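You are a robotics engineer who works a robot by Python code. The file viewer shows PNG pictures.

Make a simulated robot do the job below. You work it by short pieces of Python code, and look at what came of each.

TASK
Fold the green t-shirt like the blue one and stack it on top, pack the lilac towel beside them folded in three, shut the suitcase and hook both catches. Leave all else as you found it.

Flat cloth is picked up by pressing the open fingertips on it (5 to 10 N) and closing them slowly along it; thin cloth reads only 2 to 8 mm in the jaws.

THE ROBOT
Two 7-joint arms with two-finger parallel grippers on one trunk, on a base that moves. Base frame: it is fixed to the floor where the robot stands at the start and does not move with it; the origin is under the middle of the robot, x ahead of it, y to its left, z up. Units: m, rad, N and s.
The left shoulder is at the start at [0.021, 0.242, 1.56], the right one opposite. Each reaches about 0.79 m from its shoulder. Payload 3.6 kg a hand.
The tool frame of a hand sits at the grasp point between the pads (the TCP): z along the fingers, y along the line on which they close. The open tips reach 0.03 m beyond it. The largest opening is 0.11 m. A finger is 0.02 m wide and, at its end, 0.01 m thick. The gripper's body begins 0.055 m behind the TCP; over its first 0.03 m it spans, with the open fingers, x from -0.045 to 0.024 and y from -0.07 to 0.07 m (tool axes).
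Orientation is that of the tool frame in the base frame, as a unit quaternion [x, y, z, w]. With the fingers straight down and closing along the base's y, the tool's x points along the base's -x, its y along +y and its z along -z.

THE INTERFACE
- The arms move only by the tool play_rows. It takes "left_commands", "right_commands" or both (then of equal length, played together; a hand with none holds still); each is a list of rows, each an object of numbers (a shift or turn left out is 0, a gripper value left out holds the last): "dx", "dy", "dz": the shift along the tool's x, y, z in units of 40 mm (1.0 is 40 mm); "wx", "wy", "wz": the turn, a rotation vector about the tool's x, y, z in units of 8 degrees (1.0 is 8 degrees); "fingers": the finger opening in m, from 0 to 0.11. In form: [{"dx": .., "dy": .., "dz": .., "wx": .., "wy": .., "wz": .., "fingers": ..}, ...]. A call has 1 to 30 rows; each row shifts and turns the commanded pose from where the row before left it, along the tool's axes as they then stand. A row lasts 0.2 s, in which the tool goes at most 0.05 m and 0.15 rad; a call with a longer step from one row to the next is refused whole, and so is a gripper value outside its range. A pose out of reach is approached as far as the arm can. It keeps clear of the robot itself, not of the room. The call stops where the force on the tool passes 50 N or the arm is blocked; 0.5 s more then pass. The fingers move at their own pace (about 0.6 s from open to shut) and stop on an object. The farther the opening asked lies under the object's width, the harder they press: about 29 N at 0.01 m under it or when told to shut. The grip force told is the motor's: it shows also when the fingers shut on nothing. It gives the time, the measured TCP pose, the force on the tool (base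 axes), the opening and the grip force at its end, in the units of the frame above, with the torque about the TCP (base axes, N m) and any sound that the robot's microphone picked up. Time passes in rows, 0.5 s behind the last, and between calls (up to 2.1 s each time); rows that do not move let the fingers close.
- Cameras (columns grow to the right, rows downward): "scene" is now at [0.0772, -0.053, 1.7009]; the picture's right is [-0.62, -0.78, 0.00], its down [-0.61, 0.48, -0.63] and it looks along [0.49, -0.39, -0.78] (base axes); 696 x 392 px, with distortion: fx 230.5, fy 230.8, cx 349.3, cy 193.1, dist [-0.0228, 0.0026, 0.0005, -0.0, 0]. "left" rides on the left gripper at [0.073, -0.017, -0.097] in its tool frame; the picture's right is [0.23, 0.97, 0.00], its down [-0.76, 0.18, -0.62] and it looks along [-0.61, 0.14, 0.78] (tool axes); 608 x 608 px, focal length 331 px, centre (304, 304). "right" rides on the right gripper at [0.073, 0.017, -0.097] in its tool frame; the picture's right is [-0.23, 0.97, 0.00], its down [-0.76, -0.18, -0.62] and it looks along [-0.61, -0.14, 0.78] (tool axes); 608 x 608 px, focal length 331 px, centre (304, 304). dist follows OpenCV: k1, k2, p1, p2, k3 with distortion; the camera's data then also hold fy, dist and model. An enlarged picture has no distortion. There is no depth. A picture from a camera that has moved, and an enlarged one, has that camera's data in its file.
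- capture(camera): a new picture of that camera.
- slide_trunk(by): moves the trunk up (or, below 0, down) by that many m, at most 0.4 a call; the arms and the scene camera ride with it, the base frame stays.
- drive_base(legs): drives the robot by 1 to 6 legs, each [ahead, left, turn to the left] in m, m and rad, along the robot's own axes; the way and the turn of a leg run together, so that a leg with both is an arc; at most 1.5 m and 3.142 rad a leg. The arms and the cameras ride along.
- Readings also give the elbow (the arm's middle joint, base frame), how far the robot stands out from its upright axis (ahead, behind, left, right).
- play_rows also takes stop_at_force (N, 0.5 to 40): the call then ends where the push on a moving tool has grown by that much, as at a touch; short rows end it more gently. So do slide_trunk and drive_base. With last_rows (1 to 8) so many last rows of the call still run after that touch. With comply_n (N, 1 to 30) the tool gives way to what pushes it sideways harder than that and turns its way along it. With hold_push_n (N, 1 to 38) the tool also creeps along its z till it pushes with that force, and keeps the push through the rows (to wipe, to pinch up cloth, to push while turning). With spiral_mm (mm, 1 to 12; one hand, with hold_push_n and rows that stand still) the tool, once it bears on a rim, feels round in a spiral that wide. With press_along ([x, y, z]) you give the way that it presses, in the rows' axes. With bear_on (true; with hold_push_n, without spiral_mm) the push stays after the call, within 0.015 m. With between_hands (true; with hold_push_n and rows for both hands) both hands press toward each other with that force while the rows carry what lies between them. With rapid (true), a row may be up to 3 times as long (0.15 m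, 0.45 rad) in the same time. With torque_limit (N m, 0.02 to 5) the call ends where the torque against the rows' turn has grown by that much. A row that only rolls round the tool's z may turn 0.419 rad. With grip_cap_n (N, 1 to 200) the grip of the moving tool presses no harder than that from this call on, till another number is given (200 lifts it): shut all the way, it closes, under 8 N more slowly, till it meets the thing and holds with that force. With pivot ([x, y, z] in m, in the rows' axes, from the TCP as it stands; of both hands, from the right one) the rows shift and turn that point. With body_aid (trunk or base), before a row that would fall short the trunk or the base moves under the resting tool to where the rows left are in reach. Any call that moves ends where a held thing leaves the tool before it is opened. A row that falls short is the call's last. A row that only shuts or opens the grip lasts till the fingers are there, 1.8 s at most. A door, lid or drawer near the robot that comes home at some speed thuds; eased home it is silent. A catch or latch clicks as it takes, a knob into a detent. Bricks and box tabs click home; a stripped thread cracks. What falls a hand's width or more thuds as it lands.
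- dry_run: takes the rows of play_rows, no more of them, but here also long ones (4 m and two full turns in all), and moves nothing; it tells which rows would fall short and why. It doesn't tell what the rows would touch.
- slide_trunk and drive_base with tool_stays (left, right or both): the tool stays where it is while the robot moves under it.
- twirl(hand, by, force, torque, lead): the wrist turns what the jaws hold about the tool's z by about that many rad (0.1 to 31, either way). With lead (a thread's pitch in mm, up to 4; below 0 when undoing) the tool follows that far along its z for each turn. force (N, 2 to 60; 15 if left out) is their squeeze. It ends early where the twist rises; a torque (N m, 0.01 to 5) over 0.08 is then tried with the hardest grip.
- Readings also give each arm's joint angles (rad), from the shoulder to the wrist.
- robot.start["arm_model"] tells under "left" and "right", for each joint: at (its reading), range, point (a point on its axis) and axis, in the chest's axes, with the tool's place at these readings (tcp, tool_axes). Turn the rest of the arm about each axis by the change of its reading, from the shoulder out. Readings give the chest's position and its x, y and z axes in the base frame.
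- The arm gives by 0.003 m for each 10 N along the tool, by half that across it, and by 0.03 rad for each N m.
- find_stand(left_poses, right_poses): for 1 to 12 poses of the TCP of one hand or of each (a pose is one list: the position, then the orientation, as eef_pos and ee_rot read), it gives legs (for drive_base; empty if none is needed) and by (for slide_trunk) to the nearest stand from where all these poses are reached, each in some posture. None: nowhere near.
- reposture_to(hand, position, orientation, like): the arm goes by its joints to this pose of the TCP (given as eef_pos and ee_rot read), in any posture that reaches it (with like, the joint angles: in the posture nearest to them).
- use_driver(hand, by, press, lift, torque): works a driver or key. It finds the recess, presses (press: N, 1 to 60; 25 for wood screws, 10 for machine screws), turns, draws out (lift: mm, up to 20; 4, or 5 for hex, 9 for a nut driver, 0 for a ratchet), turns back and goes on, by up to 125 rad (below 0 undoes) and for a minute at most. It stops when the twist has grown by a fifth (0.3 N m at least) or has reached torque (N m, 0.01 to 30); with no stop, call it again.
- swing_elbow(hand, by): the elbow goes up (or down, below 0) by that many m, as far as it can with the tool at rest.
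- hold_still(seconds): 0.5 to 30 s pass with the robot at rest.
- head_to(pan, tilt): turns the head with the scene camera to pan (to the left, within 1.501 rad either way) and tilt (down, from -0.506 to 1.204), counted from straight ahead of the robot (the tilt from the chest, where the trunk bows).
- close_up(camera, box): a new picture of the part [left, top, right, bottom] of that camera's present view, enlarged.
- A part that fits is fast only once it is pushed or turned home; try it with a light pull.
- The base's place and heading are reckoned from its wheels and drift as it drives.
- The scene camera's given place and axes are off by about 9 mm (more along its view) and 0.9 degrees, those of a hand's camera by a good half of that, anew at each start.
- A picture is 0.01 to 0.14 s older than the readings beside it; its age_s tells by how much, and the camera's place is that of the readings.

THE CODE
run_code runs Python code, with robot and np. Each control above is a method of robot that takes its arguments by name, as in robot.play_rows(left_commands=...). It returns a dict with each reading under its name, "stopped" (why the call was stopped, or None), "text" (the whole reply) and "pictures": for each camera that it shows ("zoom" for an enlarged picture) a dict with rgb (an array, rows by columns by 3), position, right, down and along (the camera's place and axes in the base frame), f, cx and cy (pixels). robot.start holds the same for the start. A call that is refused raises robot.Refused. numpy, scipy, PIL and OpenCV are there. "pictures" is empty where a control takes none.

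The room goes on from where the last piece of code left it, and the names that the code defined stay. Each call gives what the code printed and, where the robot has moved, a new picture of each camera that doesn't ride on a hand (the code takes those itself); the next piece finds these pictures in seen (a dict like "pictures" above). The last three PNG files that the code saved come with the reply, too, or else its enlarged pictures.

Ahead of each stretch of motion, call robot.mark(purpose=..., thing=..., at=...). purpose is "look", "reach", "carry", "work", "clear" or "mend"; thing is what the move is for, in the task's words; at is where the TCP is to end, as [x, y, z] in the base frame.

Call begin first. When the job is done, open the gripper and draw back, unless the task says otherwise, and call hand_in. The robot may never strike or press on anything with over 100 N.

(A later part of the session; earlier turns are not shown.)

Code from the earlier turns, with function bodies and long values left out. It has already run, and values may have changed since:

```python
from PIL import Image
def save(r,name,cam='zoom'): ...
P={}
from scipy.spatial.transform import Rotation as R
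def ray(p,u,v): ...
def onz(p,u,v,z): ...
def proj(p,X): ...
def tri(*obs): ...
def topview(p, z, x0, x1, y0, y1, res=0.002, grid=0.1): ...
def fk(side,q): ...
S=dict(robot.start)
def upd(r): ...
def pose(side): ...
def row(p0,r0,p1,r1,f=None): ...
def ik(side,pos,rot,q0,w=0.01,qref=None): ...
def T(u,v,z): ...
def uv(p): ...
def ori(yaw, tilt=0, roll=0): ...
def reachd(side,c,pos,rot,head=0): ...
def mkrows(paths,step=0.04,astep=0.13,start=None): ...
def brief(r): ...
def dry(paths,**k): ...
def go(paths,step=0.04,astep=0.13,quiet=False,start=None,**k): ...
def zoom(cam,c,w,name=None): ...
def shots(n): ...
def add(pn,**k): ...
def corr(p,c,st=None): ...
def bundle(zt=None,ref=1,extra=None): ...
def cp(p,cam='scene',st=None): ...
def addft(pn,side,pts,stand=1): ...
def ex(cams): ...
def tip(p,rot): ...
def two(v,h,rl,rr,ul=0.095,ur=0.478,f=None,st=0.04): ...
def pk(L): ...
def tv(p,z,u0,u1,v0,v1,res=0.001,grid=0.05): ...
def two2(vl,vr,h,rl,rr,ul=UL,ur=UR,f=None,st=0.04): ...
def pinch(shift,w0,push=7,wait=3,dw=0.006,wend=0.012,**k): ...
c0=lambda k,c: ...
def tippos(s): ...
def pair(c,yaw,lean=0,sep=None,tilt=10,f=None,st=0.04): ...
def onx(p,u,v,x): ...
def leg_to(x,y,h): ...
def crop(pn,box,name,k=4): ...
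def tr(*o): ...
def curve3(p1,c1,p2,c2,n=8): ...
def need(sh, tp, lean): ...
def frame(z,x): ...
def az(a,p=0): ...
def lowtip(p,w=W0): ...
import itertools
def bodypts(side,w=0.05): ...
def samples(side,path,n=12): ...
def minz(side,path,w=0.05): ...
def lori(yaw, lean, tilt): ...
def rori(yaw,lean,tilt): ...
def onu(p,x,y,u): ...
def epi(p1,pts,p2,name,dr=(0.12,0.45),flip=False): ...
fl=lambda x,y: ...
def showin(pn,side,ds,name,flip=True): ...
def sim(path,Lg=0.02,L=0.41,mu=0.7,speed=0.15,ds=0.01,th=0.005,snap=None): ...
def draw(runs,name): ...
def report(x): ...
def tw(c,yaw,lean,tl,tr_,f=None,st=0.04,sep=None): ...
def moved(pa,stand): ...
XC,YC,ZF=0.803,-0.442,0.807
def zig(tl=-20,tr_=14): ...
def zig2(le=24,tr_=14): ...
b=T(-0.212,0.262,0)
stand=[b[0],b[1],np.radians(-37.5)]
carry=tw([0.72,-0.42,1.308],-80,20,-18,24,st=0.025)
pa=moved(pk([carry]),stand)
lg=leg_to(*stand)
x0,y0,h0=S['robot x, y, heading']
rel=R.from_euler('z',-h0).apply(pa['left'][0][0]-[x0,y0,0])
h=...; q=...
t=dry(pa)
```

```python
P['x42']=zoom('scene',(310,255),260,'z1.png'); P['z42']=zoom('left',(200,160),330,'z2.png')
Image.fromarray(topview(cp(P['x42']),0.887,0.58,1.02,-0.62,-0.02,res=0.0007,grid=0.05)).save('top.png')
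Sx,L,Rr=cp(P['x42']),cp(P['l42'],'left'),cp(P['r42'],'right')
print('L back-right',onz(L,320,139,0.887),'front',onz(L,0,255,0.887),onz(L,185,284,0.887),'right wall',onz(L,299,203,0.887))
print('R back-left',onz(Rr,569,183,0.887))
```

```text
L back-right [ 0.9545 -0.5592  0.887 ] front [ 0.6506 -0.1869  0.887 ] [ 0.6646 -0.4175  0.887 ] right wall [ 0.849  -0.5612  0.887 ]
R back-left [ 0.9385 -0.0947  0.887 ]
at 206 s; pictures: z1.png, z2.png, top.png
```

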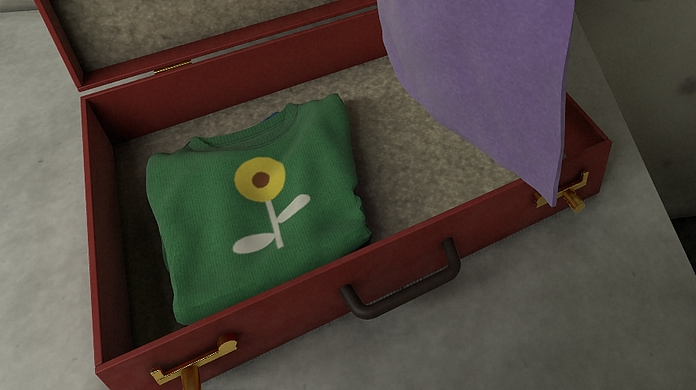

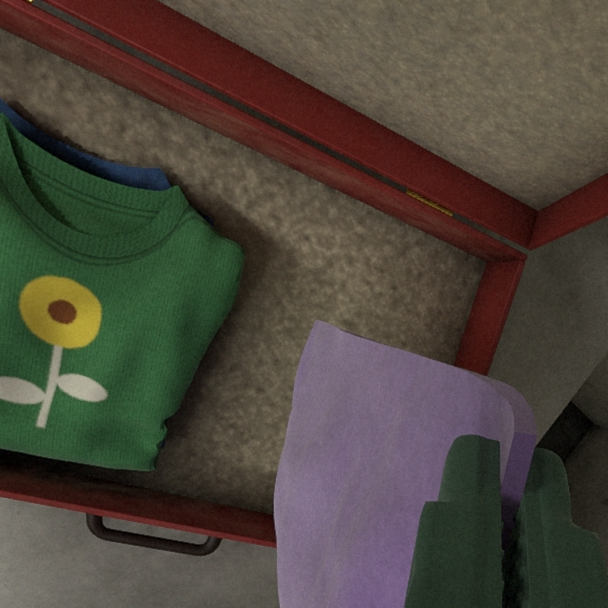

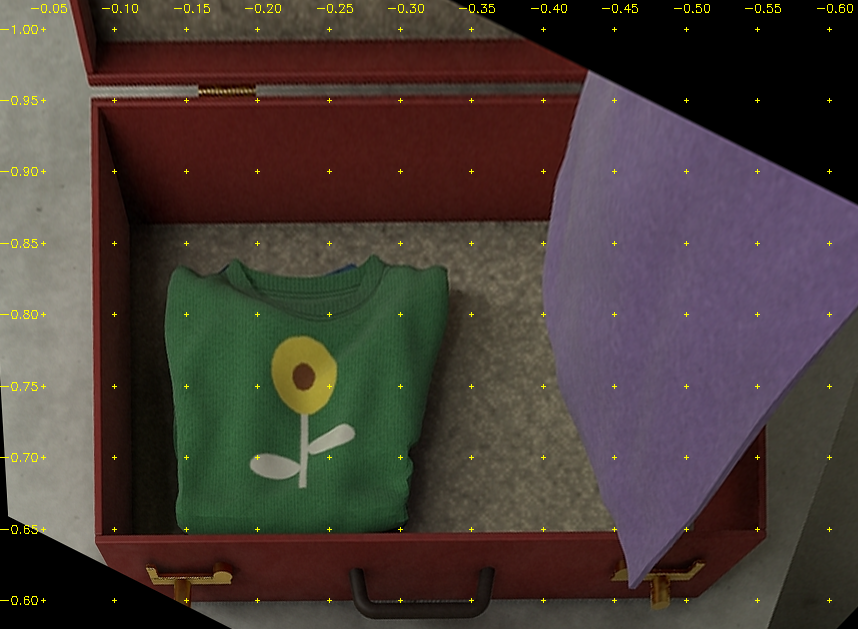

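```python
XC,YC,ZF=0.798,-0.447,0.809
def zp(y,z,l,a,b,st=0.02,f=None,dx=0): return tw([XC+dx,YC+y,ZF+z],-89.5,l,a,b,f=f,st=st)
full=[zp(0.0,0.497,18,-30,30),zp(-0.055,0.41,18,-28,24),zp(0.066,0.272,15,-22,18),zp(-0.078,0.14,18,-27,20),zp(0.048,0.04,24,-22,14)]
t=dry(pk([tuple(w[:3] for w in p) for p in full]))
if 'every row' in t:
    robot.mark(purpose='carry',thing='lilac towel',at=full[1][0][0].tolist())
    r=go(pk(full[:1]),astep=0.06); r=upd(robot.hold_still(seconds=1.5)); shots(43)
```

```text
rows 21 | every row is in reach
t: 207.7
left_eef_pos: [0.8804, -0.4386, 1.3299]
left_ee_rot: [0.954, 0.044, 0.255, 0.15]
left_ft_force: [0.1, 0.2, -0.2]
left_width: 0.0027
left_grip_force: 28.8
left_joint angles: [2.046, 0.094, -0.983, 0.564, 1.569, -2.072, -1.344]
left_elbow: [0.658, -0.181, 1.3291]
right_eef_pos: [0.6853, -0.4405, 1.3301]
right_ee_rot: [-0.044, 0.954, -0.149, 0.255]
right_ft_force: [-0.3, 0.8, -0.4]
right_width: 0.0027
right_grip_force: 29.3
right_joint angles: [2.454, -0.024, -1.738, 1.117, 2.346, -1.672, 0.887]
right_elbow: [0.331, -0.499, 1.4171]
left joints allow a turn about the tool's z of: [1.571, -4.363]
right joints allow a turn about the tool's z of: [2.443, -4.363]
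robot x, y, heading: [0.226, -0.1538, -0.672]
stands out: [0.72, 0.32, 0.32, 0.3]
chest position: [0.2633, -0.1834, 1.2094]
at 210 s; pictures: scene, s.png, l.png, r.png
```

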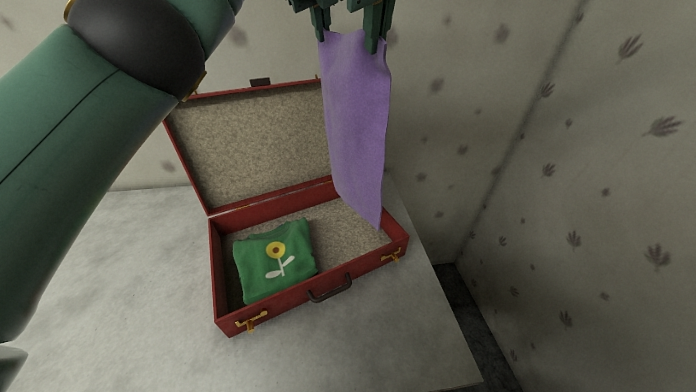

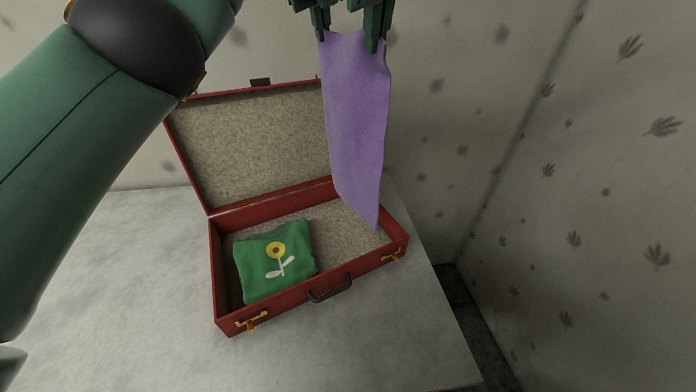

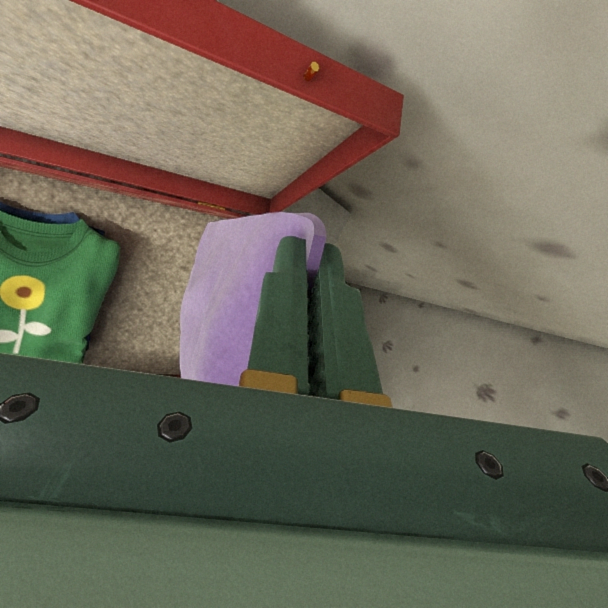

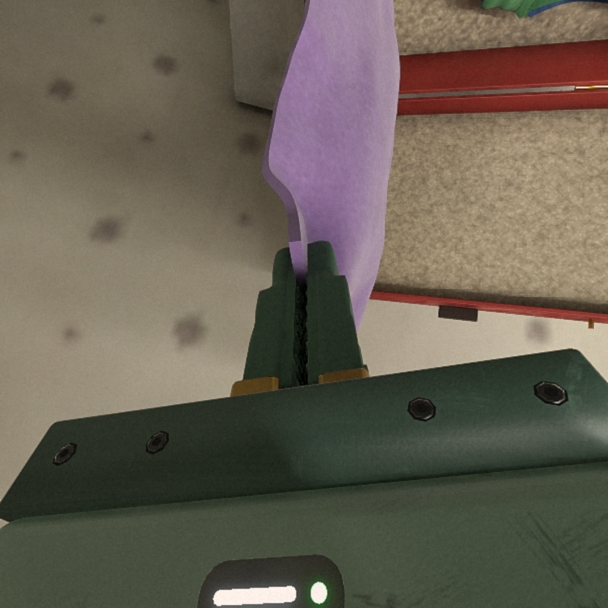

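```python
P['x43']=zoom('scene',(360,205),130,'z1.png')
Sx=cp(P['s43'])
for z in(0.90,0.91,0.92): print(z,onz(Sx,376.5,231,z),onz(Sx,338,194,z),onz(cp(P['l43'],'left'),207,223,z))
print(tri((Sx,338,194),(cp(P['l43'],'left'),207,223)))
```

```text
0.9 [ 0.688  -0.4803  0.9   ] [ 0.8689 -0.4532  0.9   ] [ 0.9256 -0.4596  0.9   ]
0.91 [ 0.6809 -0.475   0.91  ] [ 0.8579 -0.4485  0.91  ] [ 0.9249 -0.4582  0.91  ]
0.92 [ 0.6739 -0.4697  0.92  ] [ 0.8468 -0.4438  0.92  ] [ 0.9243 -0.4568  0.92  ]
(array([ 0.9271, -0.4721,  0.848 ]), [0.005558217005004456, 0.0055582170050045305])
at 211 s; pictures: z1.png
```

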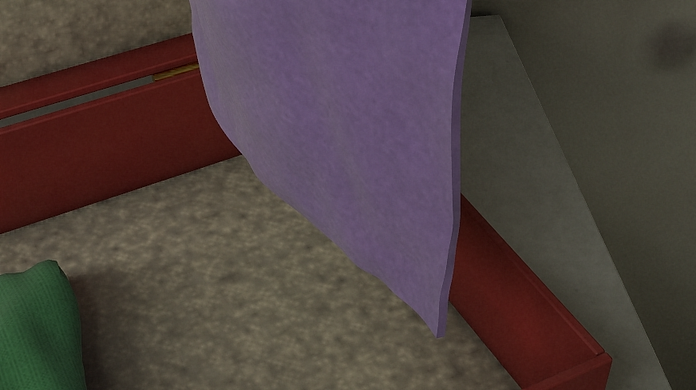

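```python
XC=0.796
pa=pk([zp(-0.046,0.425,18,-28,24,st=0.012),zp(-0.048,0.406,18,-28,24,st=0.008),zp(-0.008,0.376,17,-27,23,st=0.012),zp(0.068,0.29,15,-22,18,st=0.014)])
r=go(pa); shots(44)
P['x44']=zoom('scene',(355,225),150,'z1.png')
Image.fromarray(np.hstack([P['l44']['rgb'],P['r44']['rgb']])).save('z3.png')
```

```text
t: 216.3
left_eef_pos: [0.883, -0.3708, 1.1263]
left_ee_rot: [0.973, 0.031, 0.191, 0.126]
left_ft_force: [0.1, -0.5, 0.0]
left_width: 0.0027
left_grip_force: 29.0
left_joint angles: [1.555, 0.536, -1.016, 1.34, 1.681, -2.065, -1.087]
left_elbow: [0.734, -0.0721, 1.1831]
right_eef_pos: [0.6901, -0.3726, 1.1266]
right_ee_rot: [-0.023, 0.979, -0.131, 0.156]
right_ft_force: [-0.4, 0.8, -0.2]
right_width: 0.0027
right_grip_force: 28.9
right_joint angles: [2.224, -0.197, -1.904, 1.293, 2.222, -1.503, 1.159]
right_elbow: [0.3899, -0.48, 1.3499]
left joints allow a turn about the tool's z of: [1.92, -4.014]
right joints allow a turn about the tool's z of: [2.269, -4.538]
robot x, y, heading: [0.226, -0.1537, -0.672]
stands out: [0.67, 0.32, 0.46, 0.3]
chest position: [0.2633, -0.183, 1.2097]
at 217 s; pictures: scene, r.png, z1.png, z3.png
```

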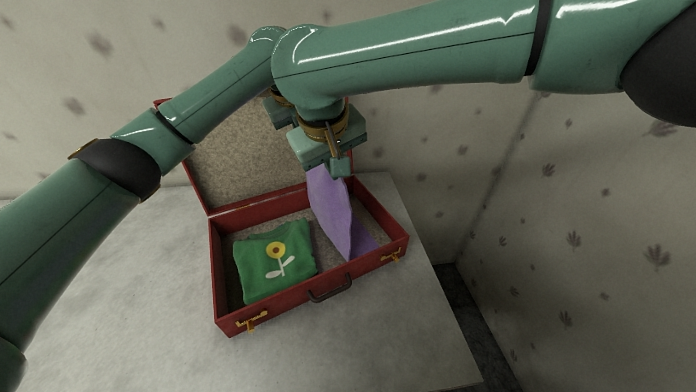

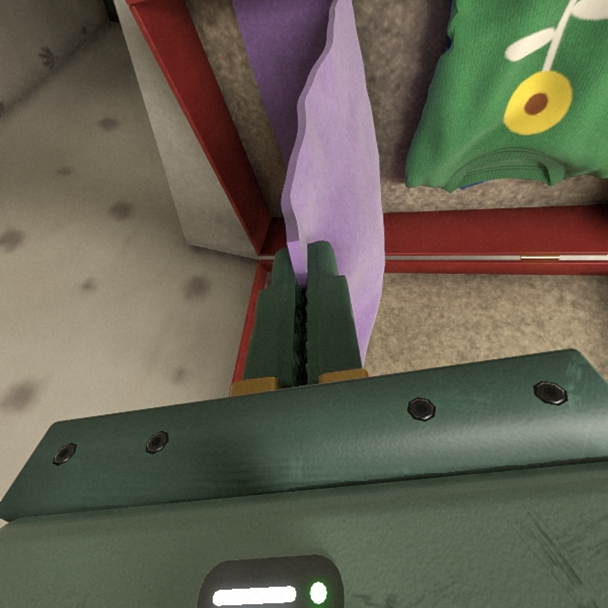

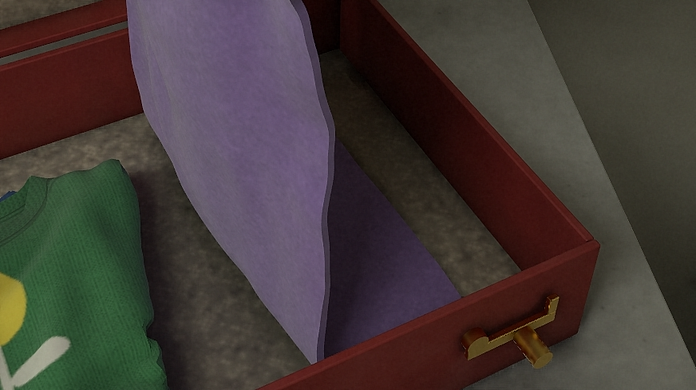

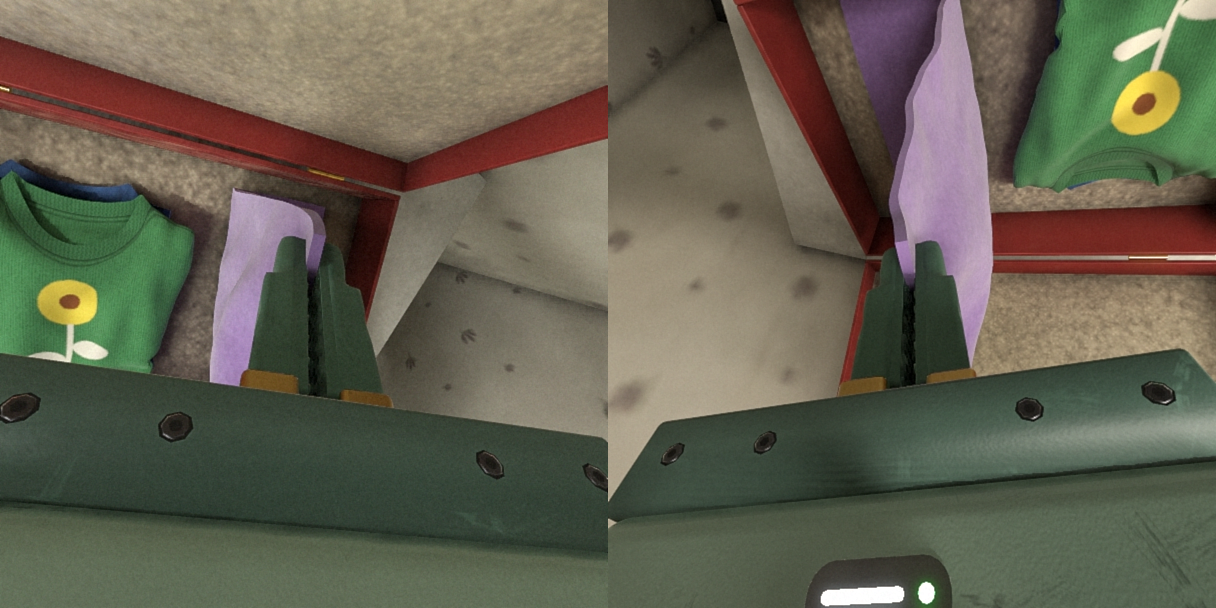

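```python
Sx,L,Rr=cp(P['x44']),cp(P['l44'],'left'),cp(P['r44'],'right')
print('E1 scene',onz(Sx,462,298,0.813),onz(Sx,338,140,0.813),'right',onz(Rr,233,0,0.813),onz(Rr,288,163,0.813),'left',onz(L,324,207,0.813))
print('bend scene',[onz(Sx,u,v,0.818) for u,v in((315,362),(250,280),(180,185),(145,112))],'left',onz(L,233,188,0.818),onz(L,215,300,0.818),'right',onz(Rr,352,0,0.818),onz(Rr,380,150,0.818))
print('wall floor line',onz(Sx,522,268,0.809),onz(Sx,342,50,0.809))
zoom('left',(275,230),140,'z1.png');
```

```text
E1 scene [ 0.6921 -0.5018  0.813 ] [ 0.8515 -0.4969  0.813 ] right [ 0.6751 -0.5017  0.813 ] [ 0.8456 -0.4936  0.813 ] left [ 0.9292 -0.5004  0.813 ]
bend scene [array([ 0.6891, -0.3974,  0.818 ]), array([ 0.7609, -0.3874,  0.818 ]), array([ 0.8569, -0.377 ,  0.818 ]), array([ 0.9375, -0.3801,  0.818 ])] left [ 0.9254 -0.3817  0.818 ] [ 0.7887 -0.3811  0.818 ] right [ 0.6912 -0.3932  0.818 ] [ 0.8339 -0.3731  0.818 ]
wall floor line [ 0.6972 -0.5513  0.809 ] [ 0.945  -0.5491  0.809 ]
at 218 s; pictures: z1.png
```

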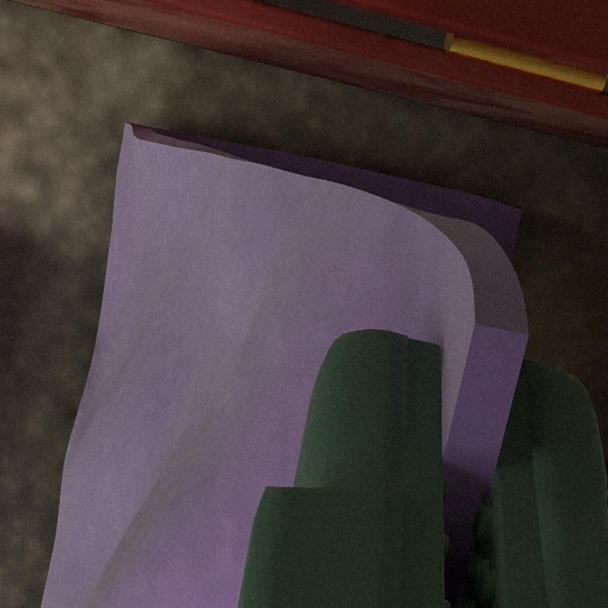

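```python
src=open('/dev/null').read()
import inspect
def sim2(path,y1,Lg,L=0.42,mu=0.7,speed=0.07):
    ds=0.01; N=int(round(L/ds))+1; y,z,_=path[0]
    hang=z-0.0025; s=np.arange(N-2)*ds; flat=s[-1]-hang
    pts=np.where((s<=hang)[:,None],np.stack([y+(y1+flat-y)*s/hang,z-s],1),np.stack([y1+flat-(s-hang),0*s+0.0025],1))
    global INIT; INIT=pts
    return simI(path,Lg,L,mu,speed)
def simI(path,Lg,L,mu,speed,ds=0.01,th=0.005):
    N=int(round(L/ds))+1; g=9.81; m=ds; B=g*Lg**3; ks=150*g*L/ds; dt=2.5e-4
    path=np.array(path,float); seg=np.r_[0,np.cumsum(np.maximum(np.linalg.norm(np.diff(path[:,:2],axis=0),axis=1),0.02))]/speed
    def hand(t):
        y,z,a=[np.interp(t,seg,path[:,i]) for i in range(3)]; a=np.radians(a); d=np.array([-np.sin(a),-np.cos(a)])
        return np.array([y,z])+np.outer([-2*ds,-ds,0],d)
    x=np.zeros((N,2)); x[2:]=INIT; x[:3]=hand(0); v=np.zeros_like(x)
    I,J=np.meshgrid(np.arange(N),np.arange(N-1),indexing='ij'); ok=np.abs(I-J-0.5)>2
    out=[];k=0;t=-1.0;kc=m*2e6; it=0
    while t<seg[-1]+1.2:
        e=np.diff(x,axis=0); l=np.linalg.norm(e,axis=1); u=e/l[:,None]; F=np.zeros_like(x); F[:,1]-=m*g
        f=(ks*(l-ds)+0.4*ks*dt*np.einsum('ij,ij->i',np.diff(v,axis=0),u))[:,None]*u; F[:-1]+=f; F[1:]-=f
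        ang=np.arctan2(u[:-1,0]*u[1:,1]-u[:-1,1]*u[1:,0],np.einsum('ij,ij->i',u[:-1],u[1:])); M=B*2*np.tan(np.clip(ang,-2.2,2.2)/2)/ds
        n=np.stack([-u[:,1],u[:,0]],1)/l[:,None]; a=M[:,None]*n[:-1]; b=M[:,None]*n[1:]
        F[:-2]-=a; F[1:-1]+=a+b; F[2:]-=b
        if it%20==0:
            dd=np.linalg.norm(x[:,None]-0.5*(x[1:]+x[:-1])[None],axis=2); pi,pj=np.nonzero(ok&(dd<0.014))
        if len(pi):
            s=np.einsum('ij,ij->i',x[pi]-x[pj],u[pj])/l[pj]; inn=(s>=0)&(s<1); s=np.clip(s,0,1)
            d=x[pi]-x[pj]-s[:,None]*e[pj]; dn=np.linalg.norm(d,axis=1)+1e-9; fn=np.maximum(th-dn,0)*kc*0.2*inn; nn=d/dn[:,None]
            vr=np.einsum('ij,ij->i',v[pi]-v[pj],u[pj]); ft=-np.clip(vr*m/dt*0.15,-mu*fn,mu*fn); ff=fn[:,None]*nn+ft[:,None]*u[pj]
            np.add.at(F,pi,ff); np.add.at(F,pj,-ff*(1-s)[:,None]); np.add.at(F,pj+1,-ff*s[:,None])
        v+=dt*(F/m-(40 if t<-0.5 else 6)*v)
        pen=(x[:,1]+dt*v[:,1])<th/2; dv=np.where(pen,(th/2-x[:,1])/dt-v[:,1],0); v[:,1]+=dv; v[:,0]-=np.clip(v[:,0],-mu*dv,mu*dv)
        x+=dt*v
        if t<0: x[-1]=INIT[-1]; v[-1]=0
        if t<seg[-1]+0.3: v[:3]=0; x[:3]=hand(max(t,0))
        t+=dt; it+=1
        if k<len(seg) and t>=seg[k]: out.append(x.copy()); k+=1
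    out.append(x.copy()); return out
# y relative to -0.433; heights 4 mm more, as the model strip is 4 mm longer
path=[(0.054,0.294,15),(0.064,0.282,15),(0.045,0.255,15),(-0.075,0.144,15),(-0.06,0.122,18),(0.0,0.068,22),(0.046,0.04,26)]
runs=[sim2(path,-0.066,Lg) for Lg in(0.012,0.017,0.023)]
for o in runs: report(o[-1])
draw(runs,'z1.png')
```

```text
E1 -0.066 fold1 0.074 (s=0.14) fold2 -0.055 (s=0.27) E2 0.075  h 0.018
E1 -0.066 fold1 0.073 (s=0.13) fold2 -0.056 (s=0.27) E2 0.077  h 0.023
E1 -0.066 fold1 0.072 (s=0.13) fold2 -0.057 (s=0.28) E2 0.065  h 0.029
at 218 s; pictures: z1.png
```

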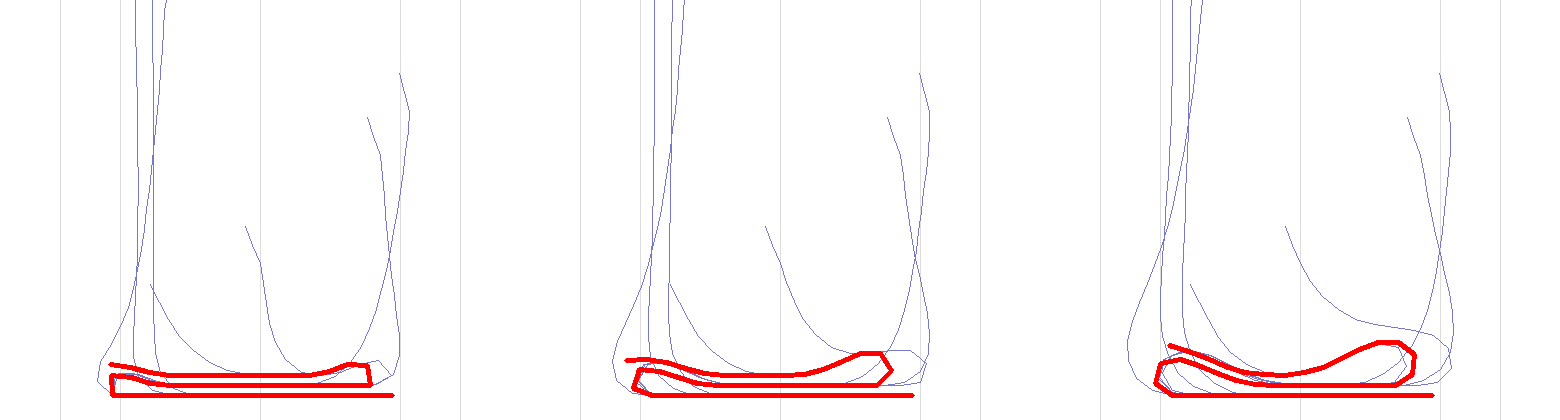

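```python
YC=-0.433
pa=pk([zp(0.060,0.282,15,-22,18,st=0.01),zp(0.040,0.257,14,-22,18,st=0.012),zp(-0.070,0.146,12,-27,20,st=0.014)])
t=dry(pk([tuple(w[:3] for w in p) for p in zip(pa['left'],pa['right'])]))
if 'every row' in t:
    robot.mark(purpose='work',thing='lilac towel',at=pa['left'][-1][0].tolist())
    r=go(pa); shots(45)
    P['x45']=zoom('scene',(355,225),150,'z1.png')
    Image.fromarray(np.hstack([P['l45']['rgb'],P['r45']['rgb']])).save('z3.png')
```

```text
rows 6 | every row is in reach
t: 221.9
left_eef_pos: [0.8792, -0.4962, 0.9813]
left_ee_rot: [0.966, 0.027, 0.234, 0.102]
left_ft_force: [0.0, -0.2, 0.1]
left_width: 0.0027
left_grip_force: 28.8
left_joint angles: [1.459, 0.068, -1.157, 0.67, 1.164, -1.515, -1.384]
left_elbow: [0.6652, -0.2001, 1.146]
right_eef_pos: [0.6884, -0.4975, 0.9829]
right_ee_rot: [-0.024, 0.979, -0.099, 0.175]
right_ft_force: [0.3, 1.0, -0.2]
right_width: 0.0027
right_grip_force: 29.0
right_joint angles: [1.909, 0.061, -2.049, 1.363, 1.805, -1.159, 0.976]
right_elbow: [0.3739, -0.5708, 1.2609]
left joints allow a turn about the tool's z of: [1.571, -4.538]
right joints allow a turn about the tool's z of: [2.269, -4.014]
robot x, y, heading: [0.226, -0.1537, -0.672]
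stands out: [0.75, 0.32, 0.32, 0.31]
chest position: [0.2632, -0.1828, 1.2105]
at 223 s; pictures: scene, r.png, z1.png, z3.png
```

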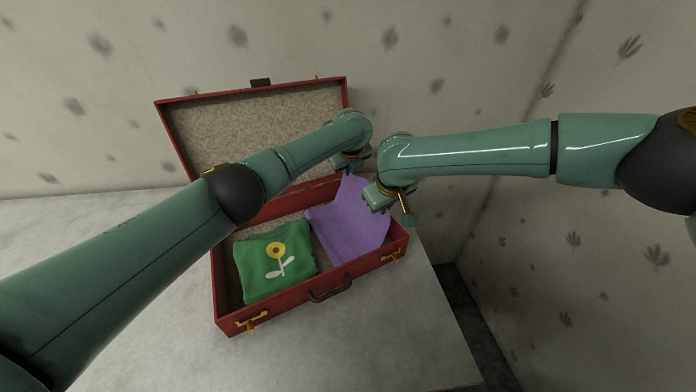

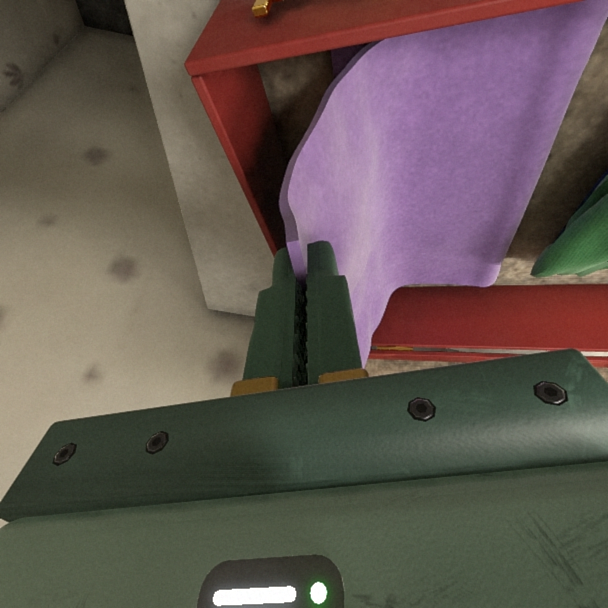

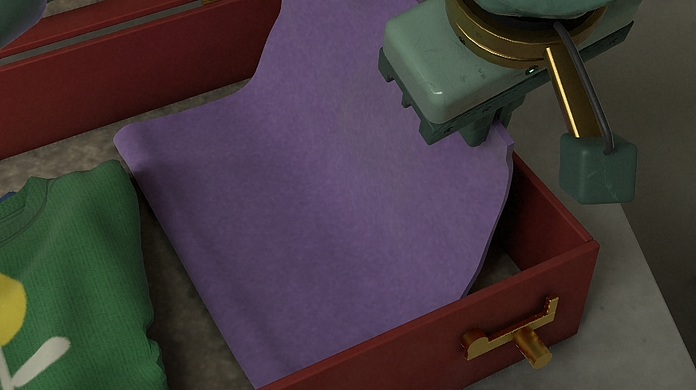

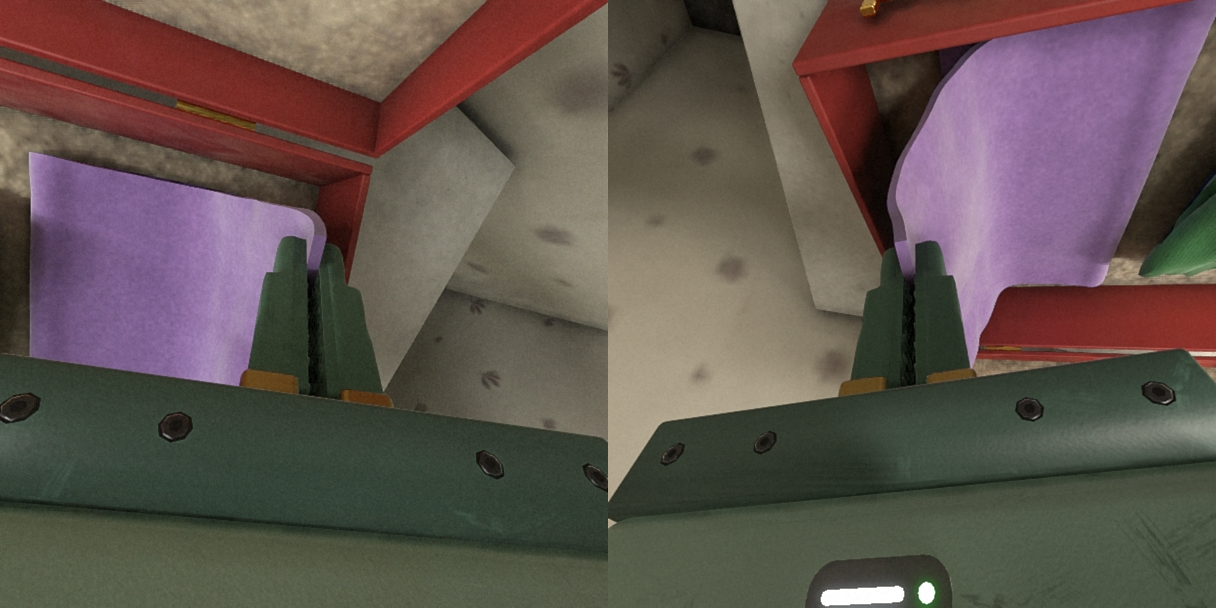

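```python
Sx,L,Rr=cp(P['x45']),cp(P['l45'],'left'),cp(P['r45'],'right')
print('fold1',[onz(Sx,u,v,0.82) for u,v in((114,140),(255,388))],[onz(L,u,v,0.82) for u,v in((29,152),(30,355))],[onz(Rr,u,v,0.82) for u,v in((606,5),(500,275))])
print('E1',onz(Rr,333,52,0.813))
print(tri((Sx,116,137),(L,29,152),(Rr,496,284)))
path=[(-0.070,0.150,12),(-0.080,0.138,12),(-0.066,0.116,14),(0.0,0.066,20),(0.044,0.04,26)]
def init2(y,z,yf,L=0.42):
    N=43; pts=np.array([(y,z),(y+0.003,0.0075),(yf,0.0125),(yf,0.0025),(-0.2,0.0025)]); s=np.r_[0,np.cumsum(np.linalg.norm(np.diff(pts,axis=0),axis=1))]; t=np.arange(N-2)*0.01
    return np.stack([np.interp(t,s,pts[:,0]),np.interp(t,s,pts[:,1])],1)
```

```text
fold1 [array([ 0.9179, -0.3501,  0.82  ]), array([ 0.6881, -0.3588,  0.82  ])] [array([ 0.9215, -0.3532,  0.82  ]), array([ 0.7867, -0.3608,  0.82  ])] [array([ 0.6757, -0.3667,  0.82  ]), array([ 0.9029, -0.3524,  0.82  ])]
E1 [ 0.6782 -0.5011  0.813 ]
(array([ 0.9213, -0.3522,  0.819 ]), [0.000329221340415662, 0.0006557567402574997, 0.0009337880741411485])
at 223 s; pictures: none, as the robot has not moved
```

```python
def boxpts(lo,hi,n=5): return np.array(list(itertools.product(*[np.linspace(a,b,n) for a,b in zip(lo,hi)])))
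def cloud(side,w):
    sg=-1 if side=='left' else 1
    return np.vstack([boxpts((-0.045,-0.07,-0.085),(0.024,0.07,-0.055),8),boxpts((0.058,sg*0.02-0.022,-0.135),(0.108,sg*0.02+0.022,-0.085)),boxpts((-0.035,-0.06,-0.2),(0.035,0.06,-0.085)),boxpts((-0.01,-w/2-0.015,-0.055),(0.01,w/2+0.015,0.0)),boxpts((-0.01,-w/2-0.01,0),(0.01,w/2+0.01,0.03))])
def sdbox(p,lo,hi):
    d=np.maximum(np.array(lo)-p,p-np.array(hi)); return np.linalg.norm(np.maximum(d,0),axis=1)+np.minimum(d.max(1),0)
WALLS={'front':((0.642,-0.556,0.8),(0.649,-0.087,0.888)),'back':((0.948,-0.556,0.8),(0.955,-0.087,0.888)),'right':((0.642,-0.556,0.8),(0.955,-0.549,0.888)),'left':((0.642,-0.094,0.8),(0.955,-0.087,0.888)),'shirt':((0.69,-0.335,0.8),(0.89,-0.13,0.86))}
def clear(side,path,w=0.005,boxes=None):
    C=cloud(side,w); boxes=boxes or WALLS
    return {k:round(float(min(sdbox(p+r.apply(C),*b).min() for p,r in samples(side,path,6))),3) for k,b in boxes.items()}
pa=pk([zp(-0.075,0.138,13,-27,20,st=0.01),zp(-0.060,0.117,15,-26,19,st=0.012),zp(0.0,0.066,21,-24,15,st=0.012),zp(0.050,0.038,25,-22,12,st=0.012)])
print(clear('left',pa['left']),clear('right',pa['right']))
t=dry(pa)
if 'every row' in t and min(clear('right',pa['right']).values())>0.004:
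    robot.mark(purpose='work',thing='lilac towel',at=pa['left'][-1][0].tolist())
    r=go(pa); shots(46)
    P['x46']=zoom('scene',(355,225),150,'z1.png')
    Image.fromarray(np.hstack([P['l46']['rgb'],P['r46']['rgb']])).save('z3.png')
```

```text
{'front': 0.159, 'back': 0.045, 'right': 0.057, 'left': 0.179, 'shirt': 0.014} {'front': 0.008, 'back': 0.224, 'right': 0.057, 'left': 0.179, 'shirt': 0.021}
rows 16 | every row is in reach
t: 227.1
left_eef_pos: [0.882, -0.3707, 0.8724]
left_ee_rot: [0.959, 0.044, 0.185, 0.211]
left_ft_force: [0.0, -0.2, 0.1]
left_width: 0.0027
left_grip_force: 29.4
left_joint angles: [1.1, 0.602, -1.133, 1.318, 1.114, -1.197, -1.335]
left_elbow: [0.7061, -0.028, 1.063]
right_eef_pos: [0.692, -0.3724, 0.8722]
right_ee_rot: [-0.029, 0.971, -0.216, 0.102]
right_ft_force: [-0.1, 0.9, 0.4]
right_width: 0.0027
right_grip_force: 28.8
right_joint angles: [1.534, -0.377, -1.998, 0.986, 1.634, -1.592, 1.274]
right_elbow: [0.4301, -0.446, 1.148]
left joints allow a turn about the tool's z of: [1.745, -5.061]
right joints allow a turn about the tool's z of: [1.745, -4.189]
robot x, y, heading: [0.226, -0.1537, -0.672]
stands out: [0.67, 0.32, 0.48, 0.31]
chest position: [0.2634, -0.1835, 1.2085]
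at 227 s; pictures: scene, r.png, z1.png, z3.png
```

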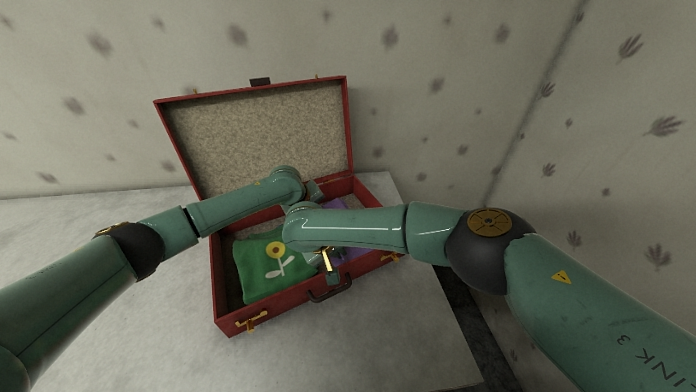

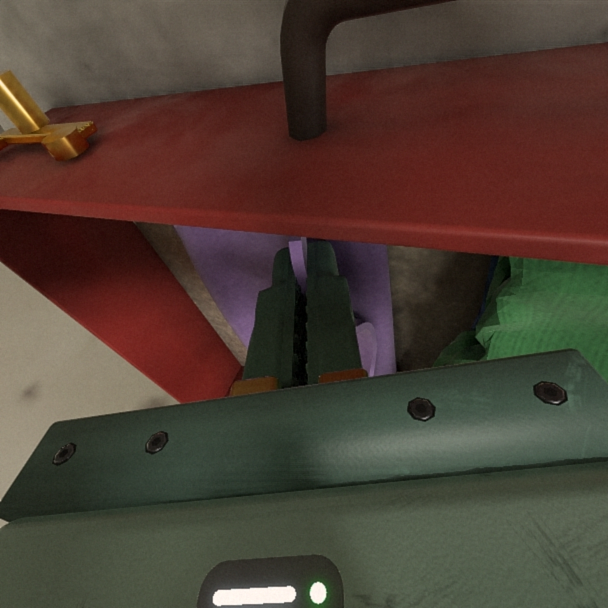

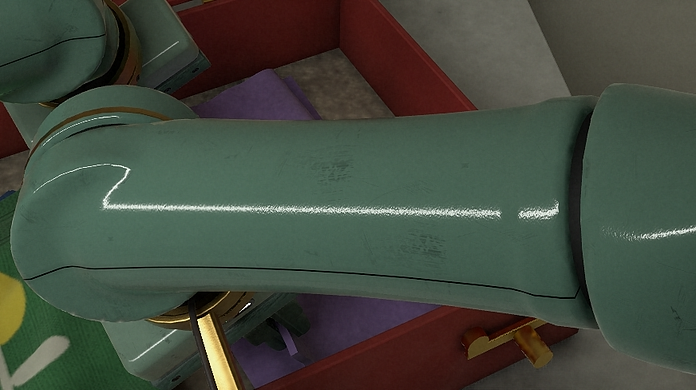

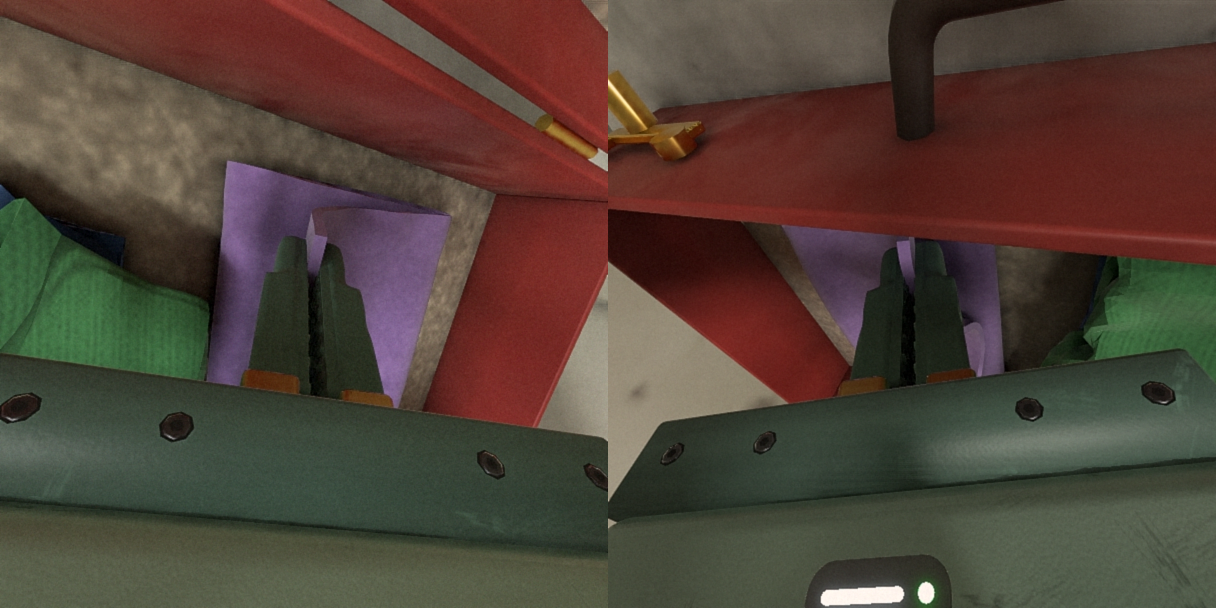

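```python
Sx,L,Rr=cp(P['x46']),cp(P['l46'],'left'),cp(P['r46'],'right')
print('fold1',onz(L,227,161,0.82),'fold2/E1',[onz(L,u,v,z) for u,v,z in((447,214,0.828),(451,214,0.813),(400,405,0.828))],onz(Sx,268,69,0.83),onz(Sx,297,80,0.813),onz(Rr,177,227,0.828))
print(tri((L,446,214),(Sx,268,69)))
zoom('left',(340,240),260,'z1.png');
```

```text
fold1 [ 0.9248 -0.3507  0.82  ] fold2/E1 [array([ 0.9292, -0.4834,  0.828 ]), array([ 0.932 , -0.5066,  0.813 ]), array([ 0.7956, -0.4971,  0.828 ])] [ 0.9272 -0.4763  0.83  ] [ 0.9234 -0.4986  0.813 ] [ 0.7026 -0.4782  0.828 ]
(array([ 0.9279, -0.477 ,  0.8308]), [0.0013004219459880665, 0.0013004219459879503])
at 227 s; pictures: z1.png
```

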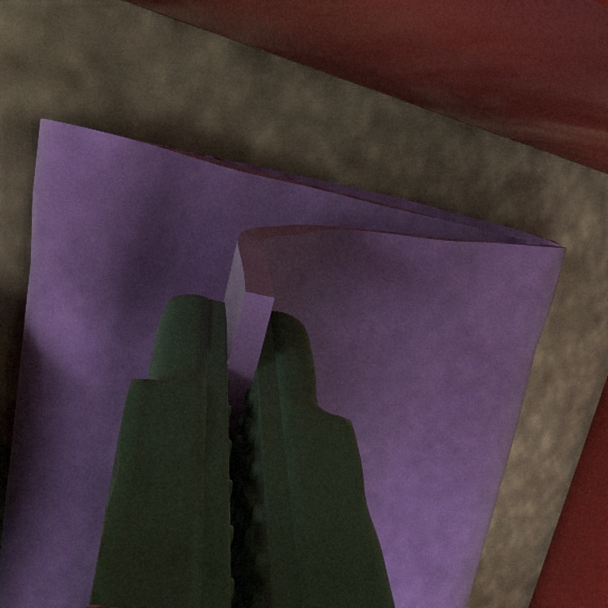

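```python
robot.mark(purpose='clear',thing='lilac towel',at=[0.87,-0.30,1.0])
pa=pk([zp(0.050,0.039,25,-22,12,f=0.02),zp(0.051,0.041,25,-22,12,f=0.02),zp(0.072,0.066,25,-22,12,f=0.022,st=0.012),zp(0.08,0.11,20,-22,14,f=0.03,st=0.025)])
a,b=lori(-60,20,-25),rori(-75,10,20)
pa['left'].append((tip([0.88,-0.27,1.08],a),a,0.07)); pa['right'].append((tip([0.60,-0.50,1.0],b),b,0.04))
print(clear('left',pa['left'],0.022),clear('right',pa['right'],0.022))
t=dry(pa)
if 'every row' in t:
    r=go(pa); shots(47)
    P['x47']=zoom('scene',(330,240),190,'z1.png')
    Image.fromarray(np.hstack([P['l47']['rgb'],P['r47']['rgb']])).save('z3.png')
```

```text
{'front': 0.159, 'back': 0.045, 'right': 0.137, 'left': 0.166, 'shirt': 0.008} {'front': 0.007, 'back': 0.225, 'right': 0.115, 'left': 0.167, 'shirt': 0.01}
rows 13 | every row is in reach
t: 230.2
left_eef_pos: [0.8635, -0.2675, 1.1053]
left_ee_rot: [0.918, 0.287, 0.251, 0.11]
left_ft_force: [-0.1, -0.3, -0.1]
left_width: 0.0699
left_grip_force: 0.1
left_joint angles: [1.55, 0.836, -1.175, 1.784, 1.758, -2.225, -0.297]
left_elbow: [0.7401, 0.0201, 1.1839]
right_eef_pos: [0.5882, -0.4971, 1.0285]
right_ee_rot: [-0.142, 0.97, -0.063, 0.186]
right_ft_force: [0.1, 0.8, 0.7]
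right_width: 0.0399
right_grip_force: 0.2
right_joint angles: [1.717, 0.473, -1.599, 1.887, 1.717, -1.566, 0.962]
right_elbow: [0.2837, -0.6568, 1.211]
left joints allow a turn about the tool's z of: [2.793, -3.316]
right joints allow a turn about the tool's z of: [2.094, -4.014]
robot x, y, heading: [0.2259, -0.1537, -0.672]
stands out: [0.62, 0.32, 0.53, 0.42]
chest position: [0.2634, -0.1833, 1.2087]
at 230 s; pictures: scene, r.png, z1.png, z3.png
```

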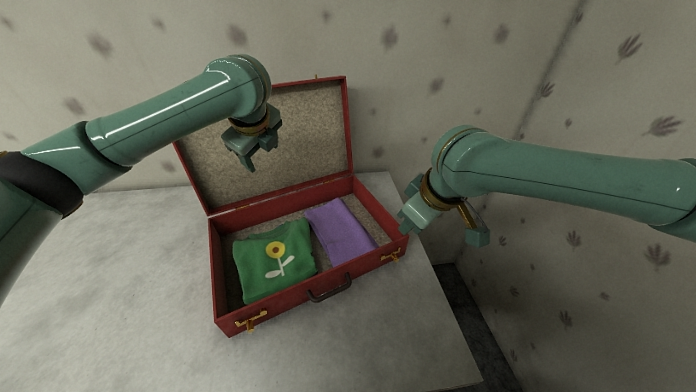

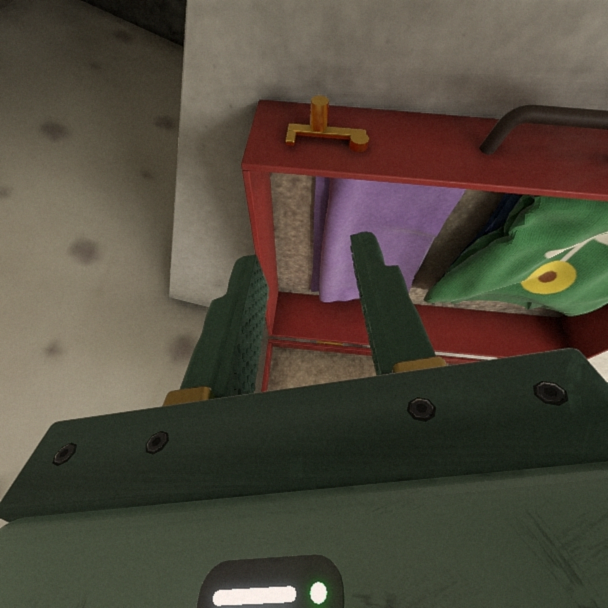

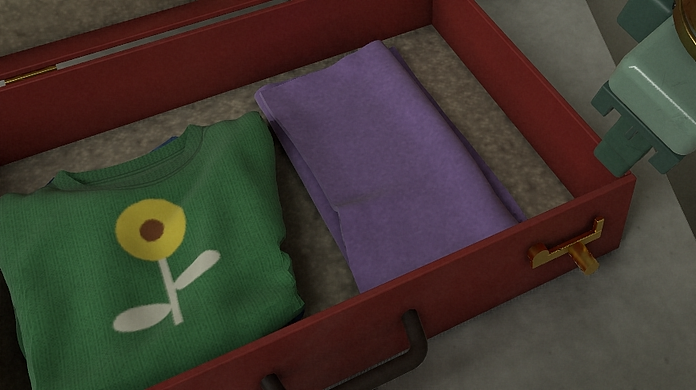

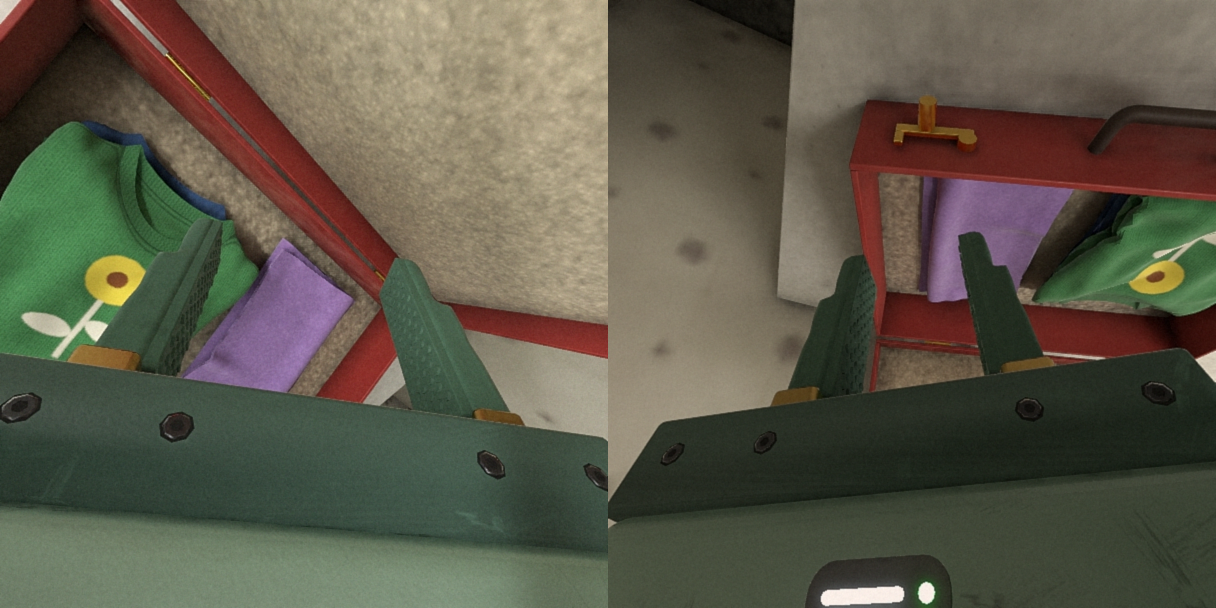

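```python
Image.fromarray(topview(cp(P['x47']),0.828,0.64,0.98,-0.58,-0.10,res=0.0006,grid=0.05)).save('top.png')
P['z47']=zoom('left',(180,250),360,'z2.png')
def crop2(pn,box,name,k=4): crop(pn,box,name,k)
ims=[Image.fromarray(P[pn]['rgb']).crop(b).resize((480,320),Image.LANCZOS) for pn,b in(('r43',(420,280,510,340)),('r42',(355,315,445,375)),('su4',(440,0,530,60)),('su1',(325,10,415,70)))]
im=Image.new('RGB',(960,640)); [im.paste(x,(480*(i%2),320*(i//2))) for i,x in enumerate(ims)]; im.save('z3.png')
```

```text
at 230 s; pictures: top.png, z2.png, z3.png
```

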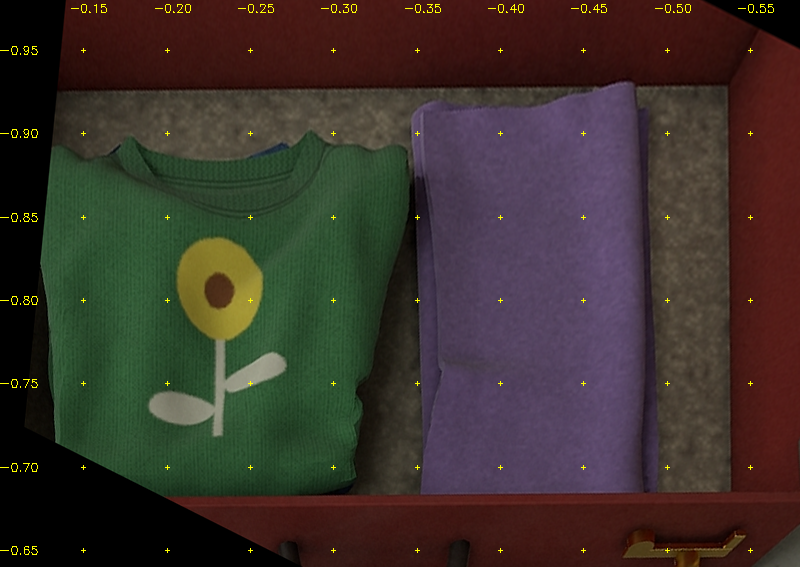

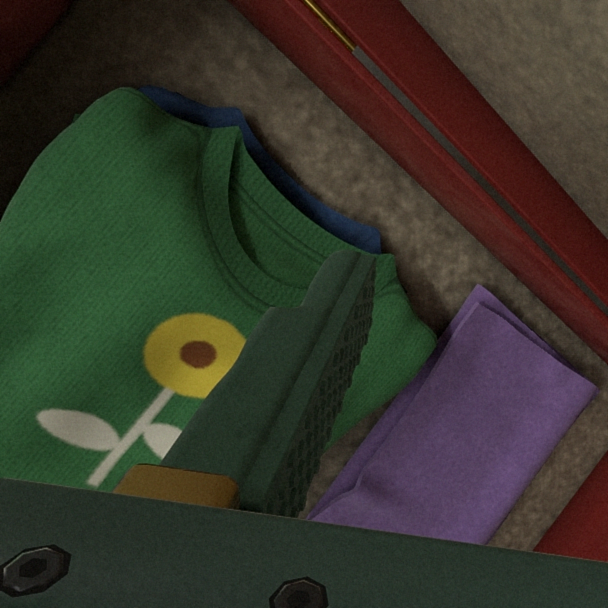

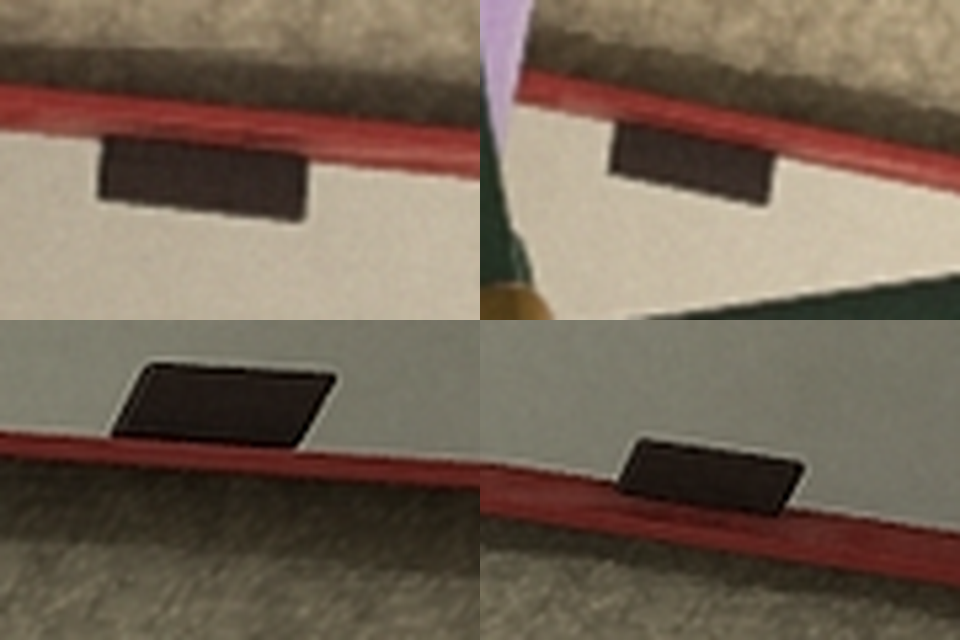

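```python
P['g47']=zoom('scene',(275,255),120,'z1.png'); P['gr47']=zoom('right',(510,260),196,'z2.png')
Image.fromarray(np.hstack([P['z42']['rgb'],P['l44']['rgb']])).save('z3.png')
A,B,C,D=cp(P['x42']),cp(P['z42'],'left'),cp(P['r44'],'right'),cp(P['l44'],'left')
print('shoulder R',tri((A,339,95),(B,243,248),(C,406,184),(D,193,232)))
print('neck R',tri((A,291,103),(B,177,186),(C,448,192),(D,140,195)))
print('flower',tri((A,260,179),(B,61,311),(C,537,104),(D,70,301)))
print('near R',tri((A,371,237),(B,156,468)))
```

```text
shoulder R (array([ 0.8704, -0.3429,  0.841 ]), [0.0025095856183864817, 0.0017224627073695762, 0.003408453531603116, 0.0010284699392155616])
neck R (array([ 0.8958, -0.2896,  0.8282]), [0.0026236498230516915, 0.0012991630228133557, 0.002965382107421529, 0.0017351808848124746])
flower (array([ 0.7806, -0.2346,  0.8539]), [0.004187494930586083, 0.0024224475348624554, 0.002885893443084256, 0.002263455617713752])
near R (array([ 0.6781, -0.3138,  0.8453]), [0.004161265103338435, 0.004161265103338565])
at 230 s; pictures: z1.png, z2.png, z3.png
```

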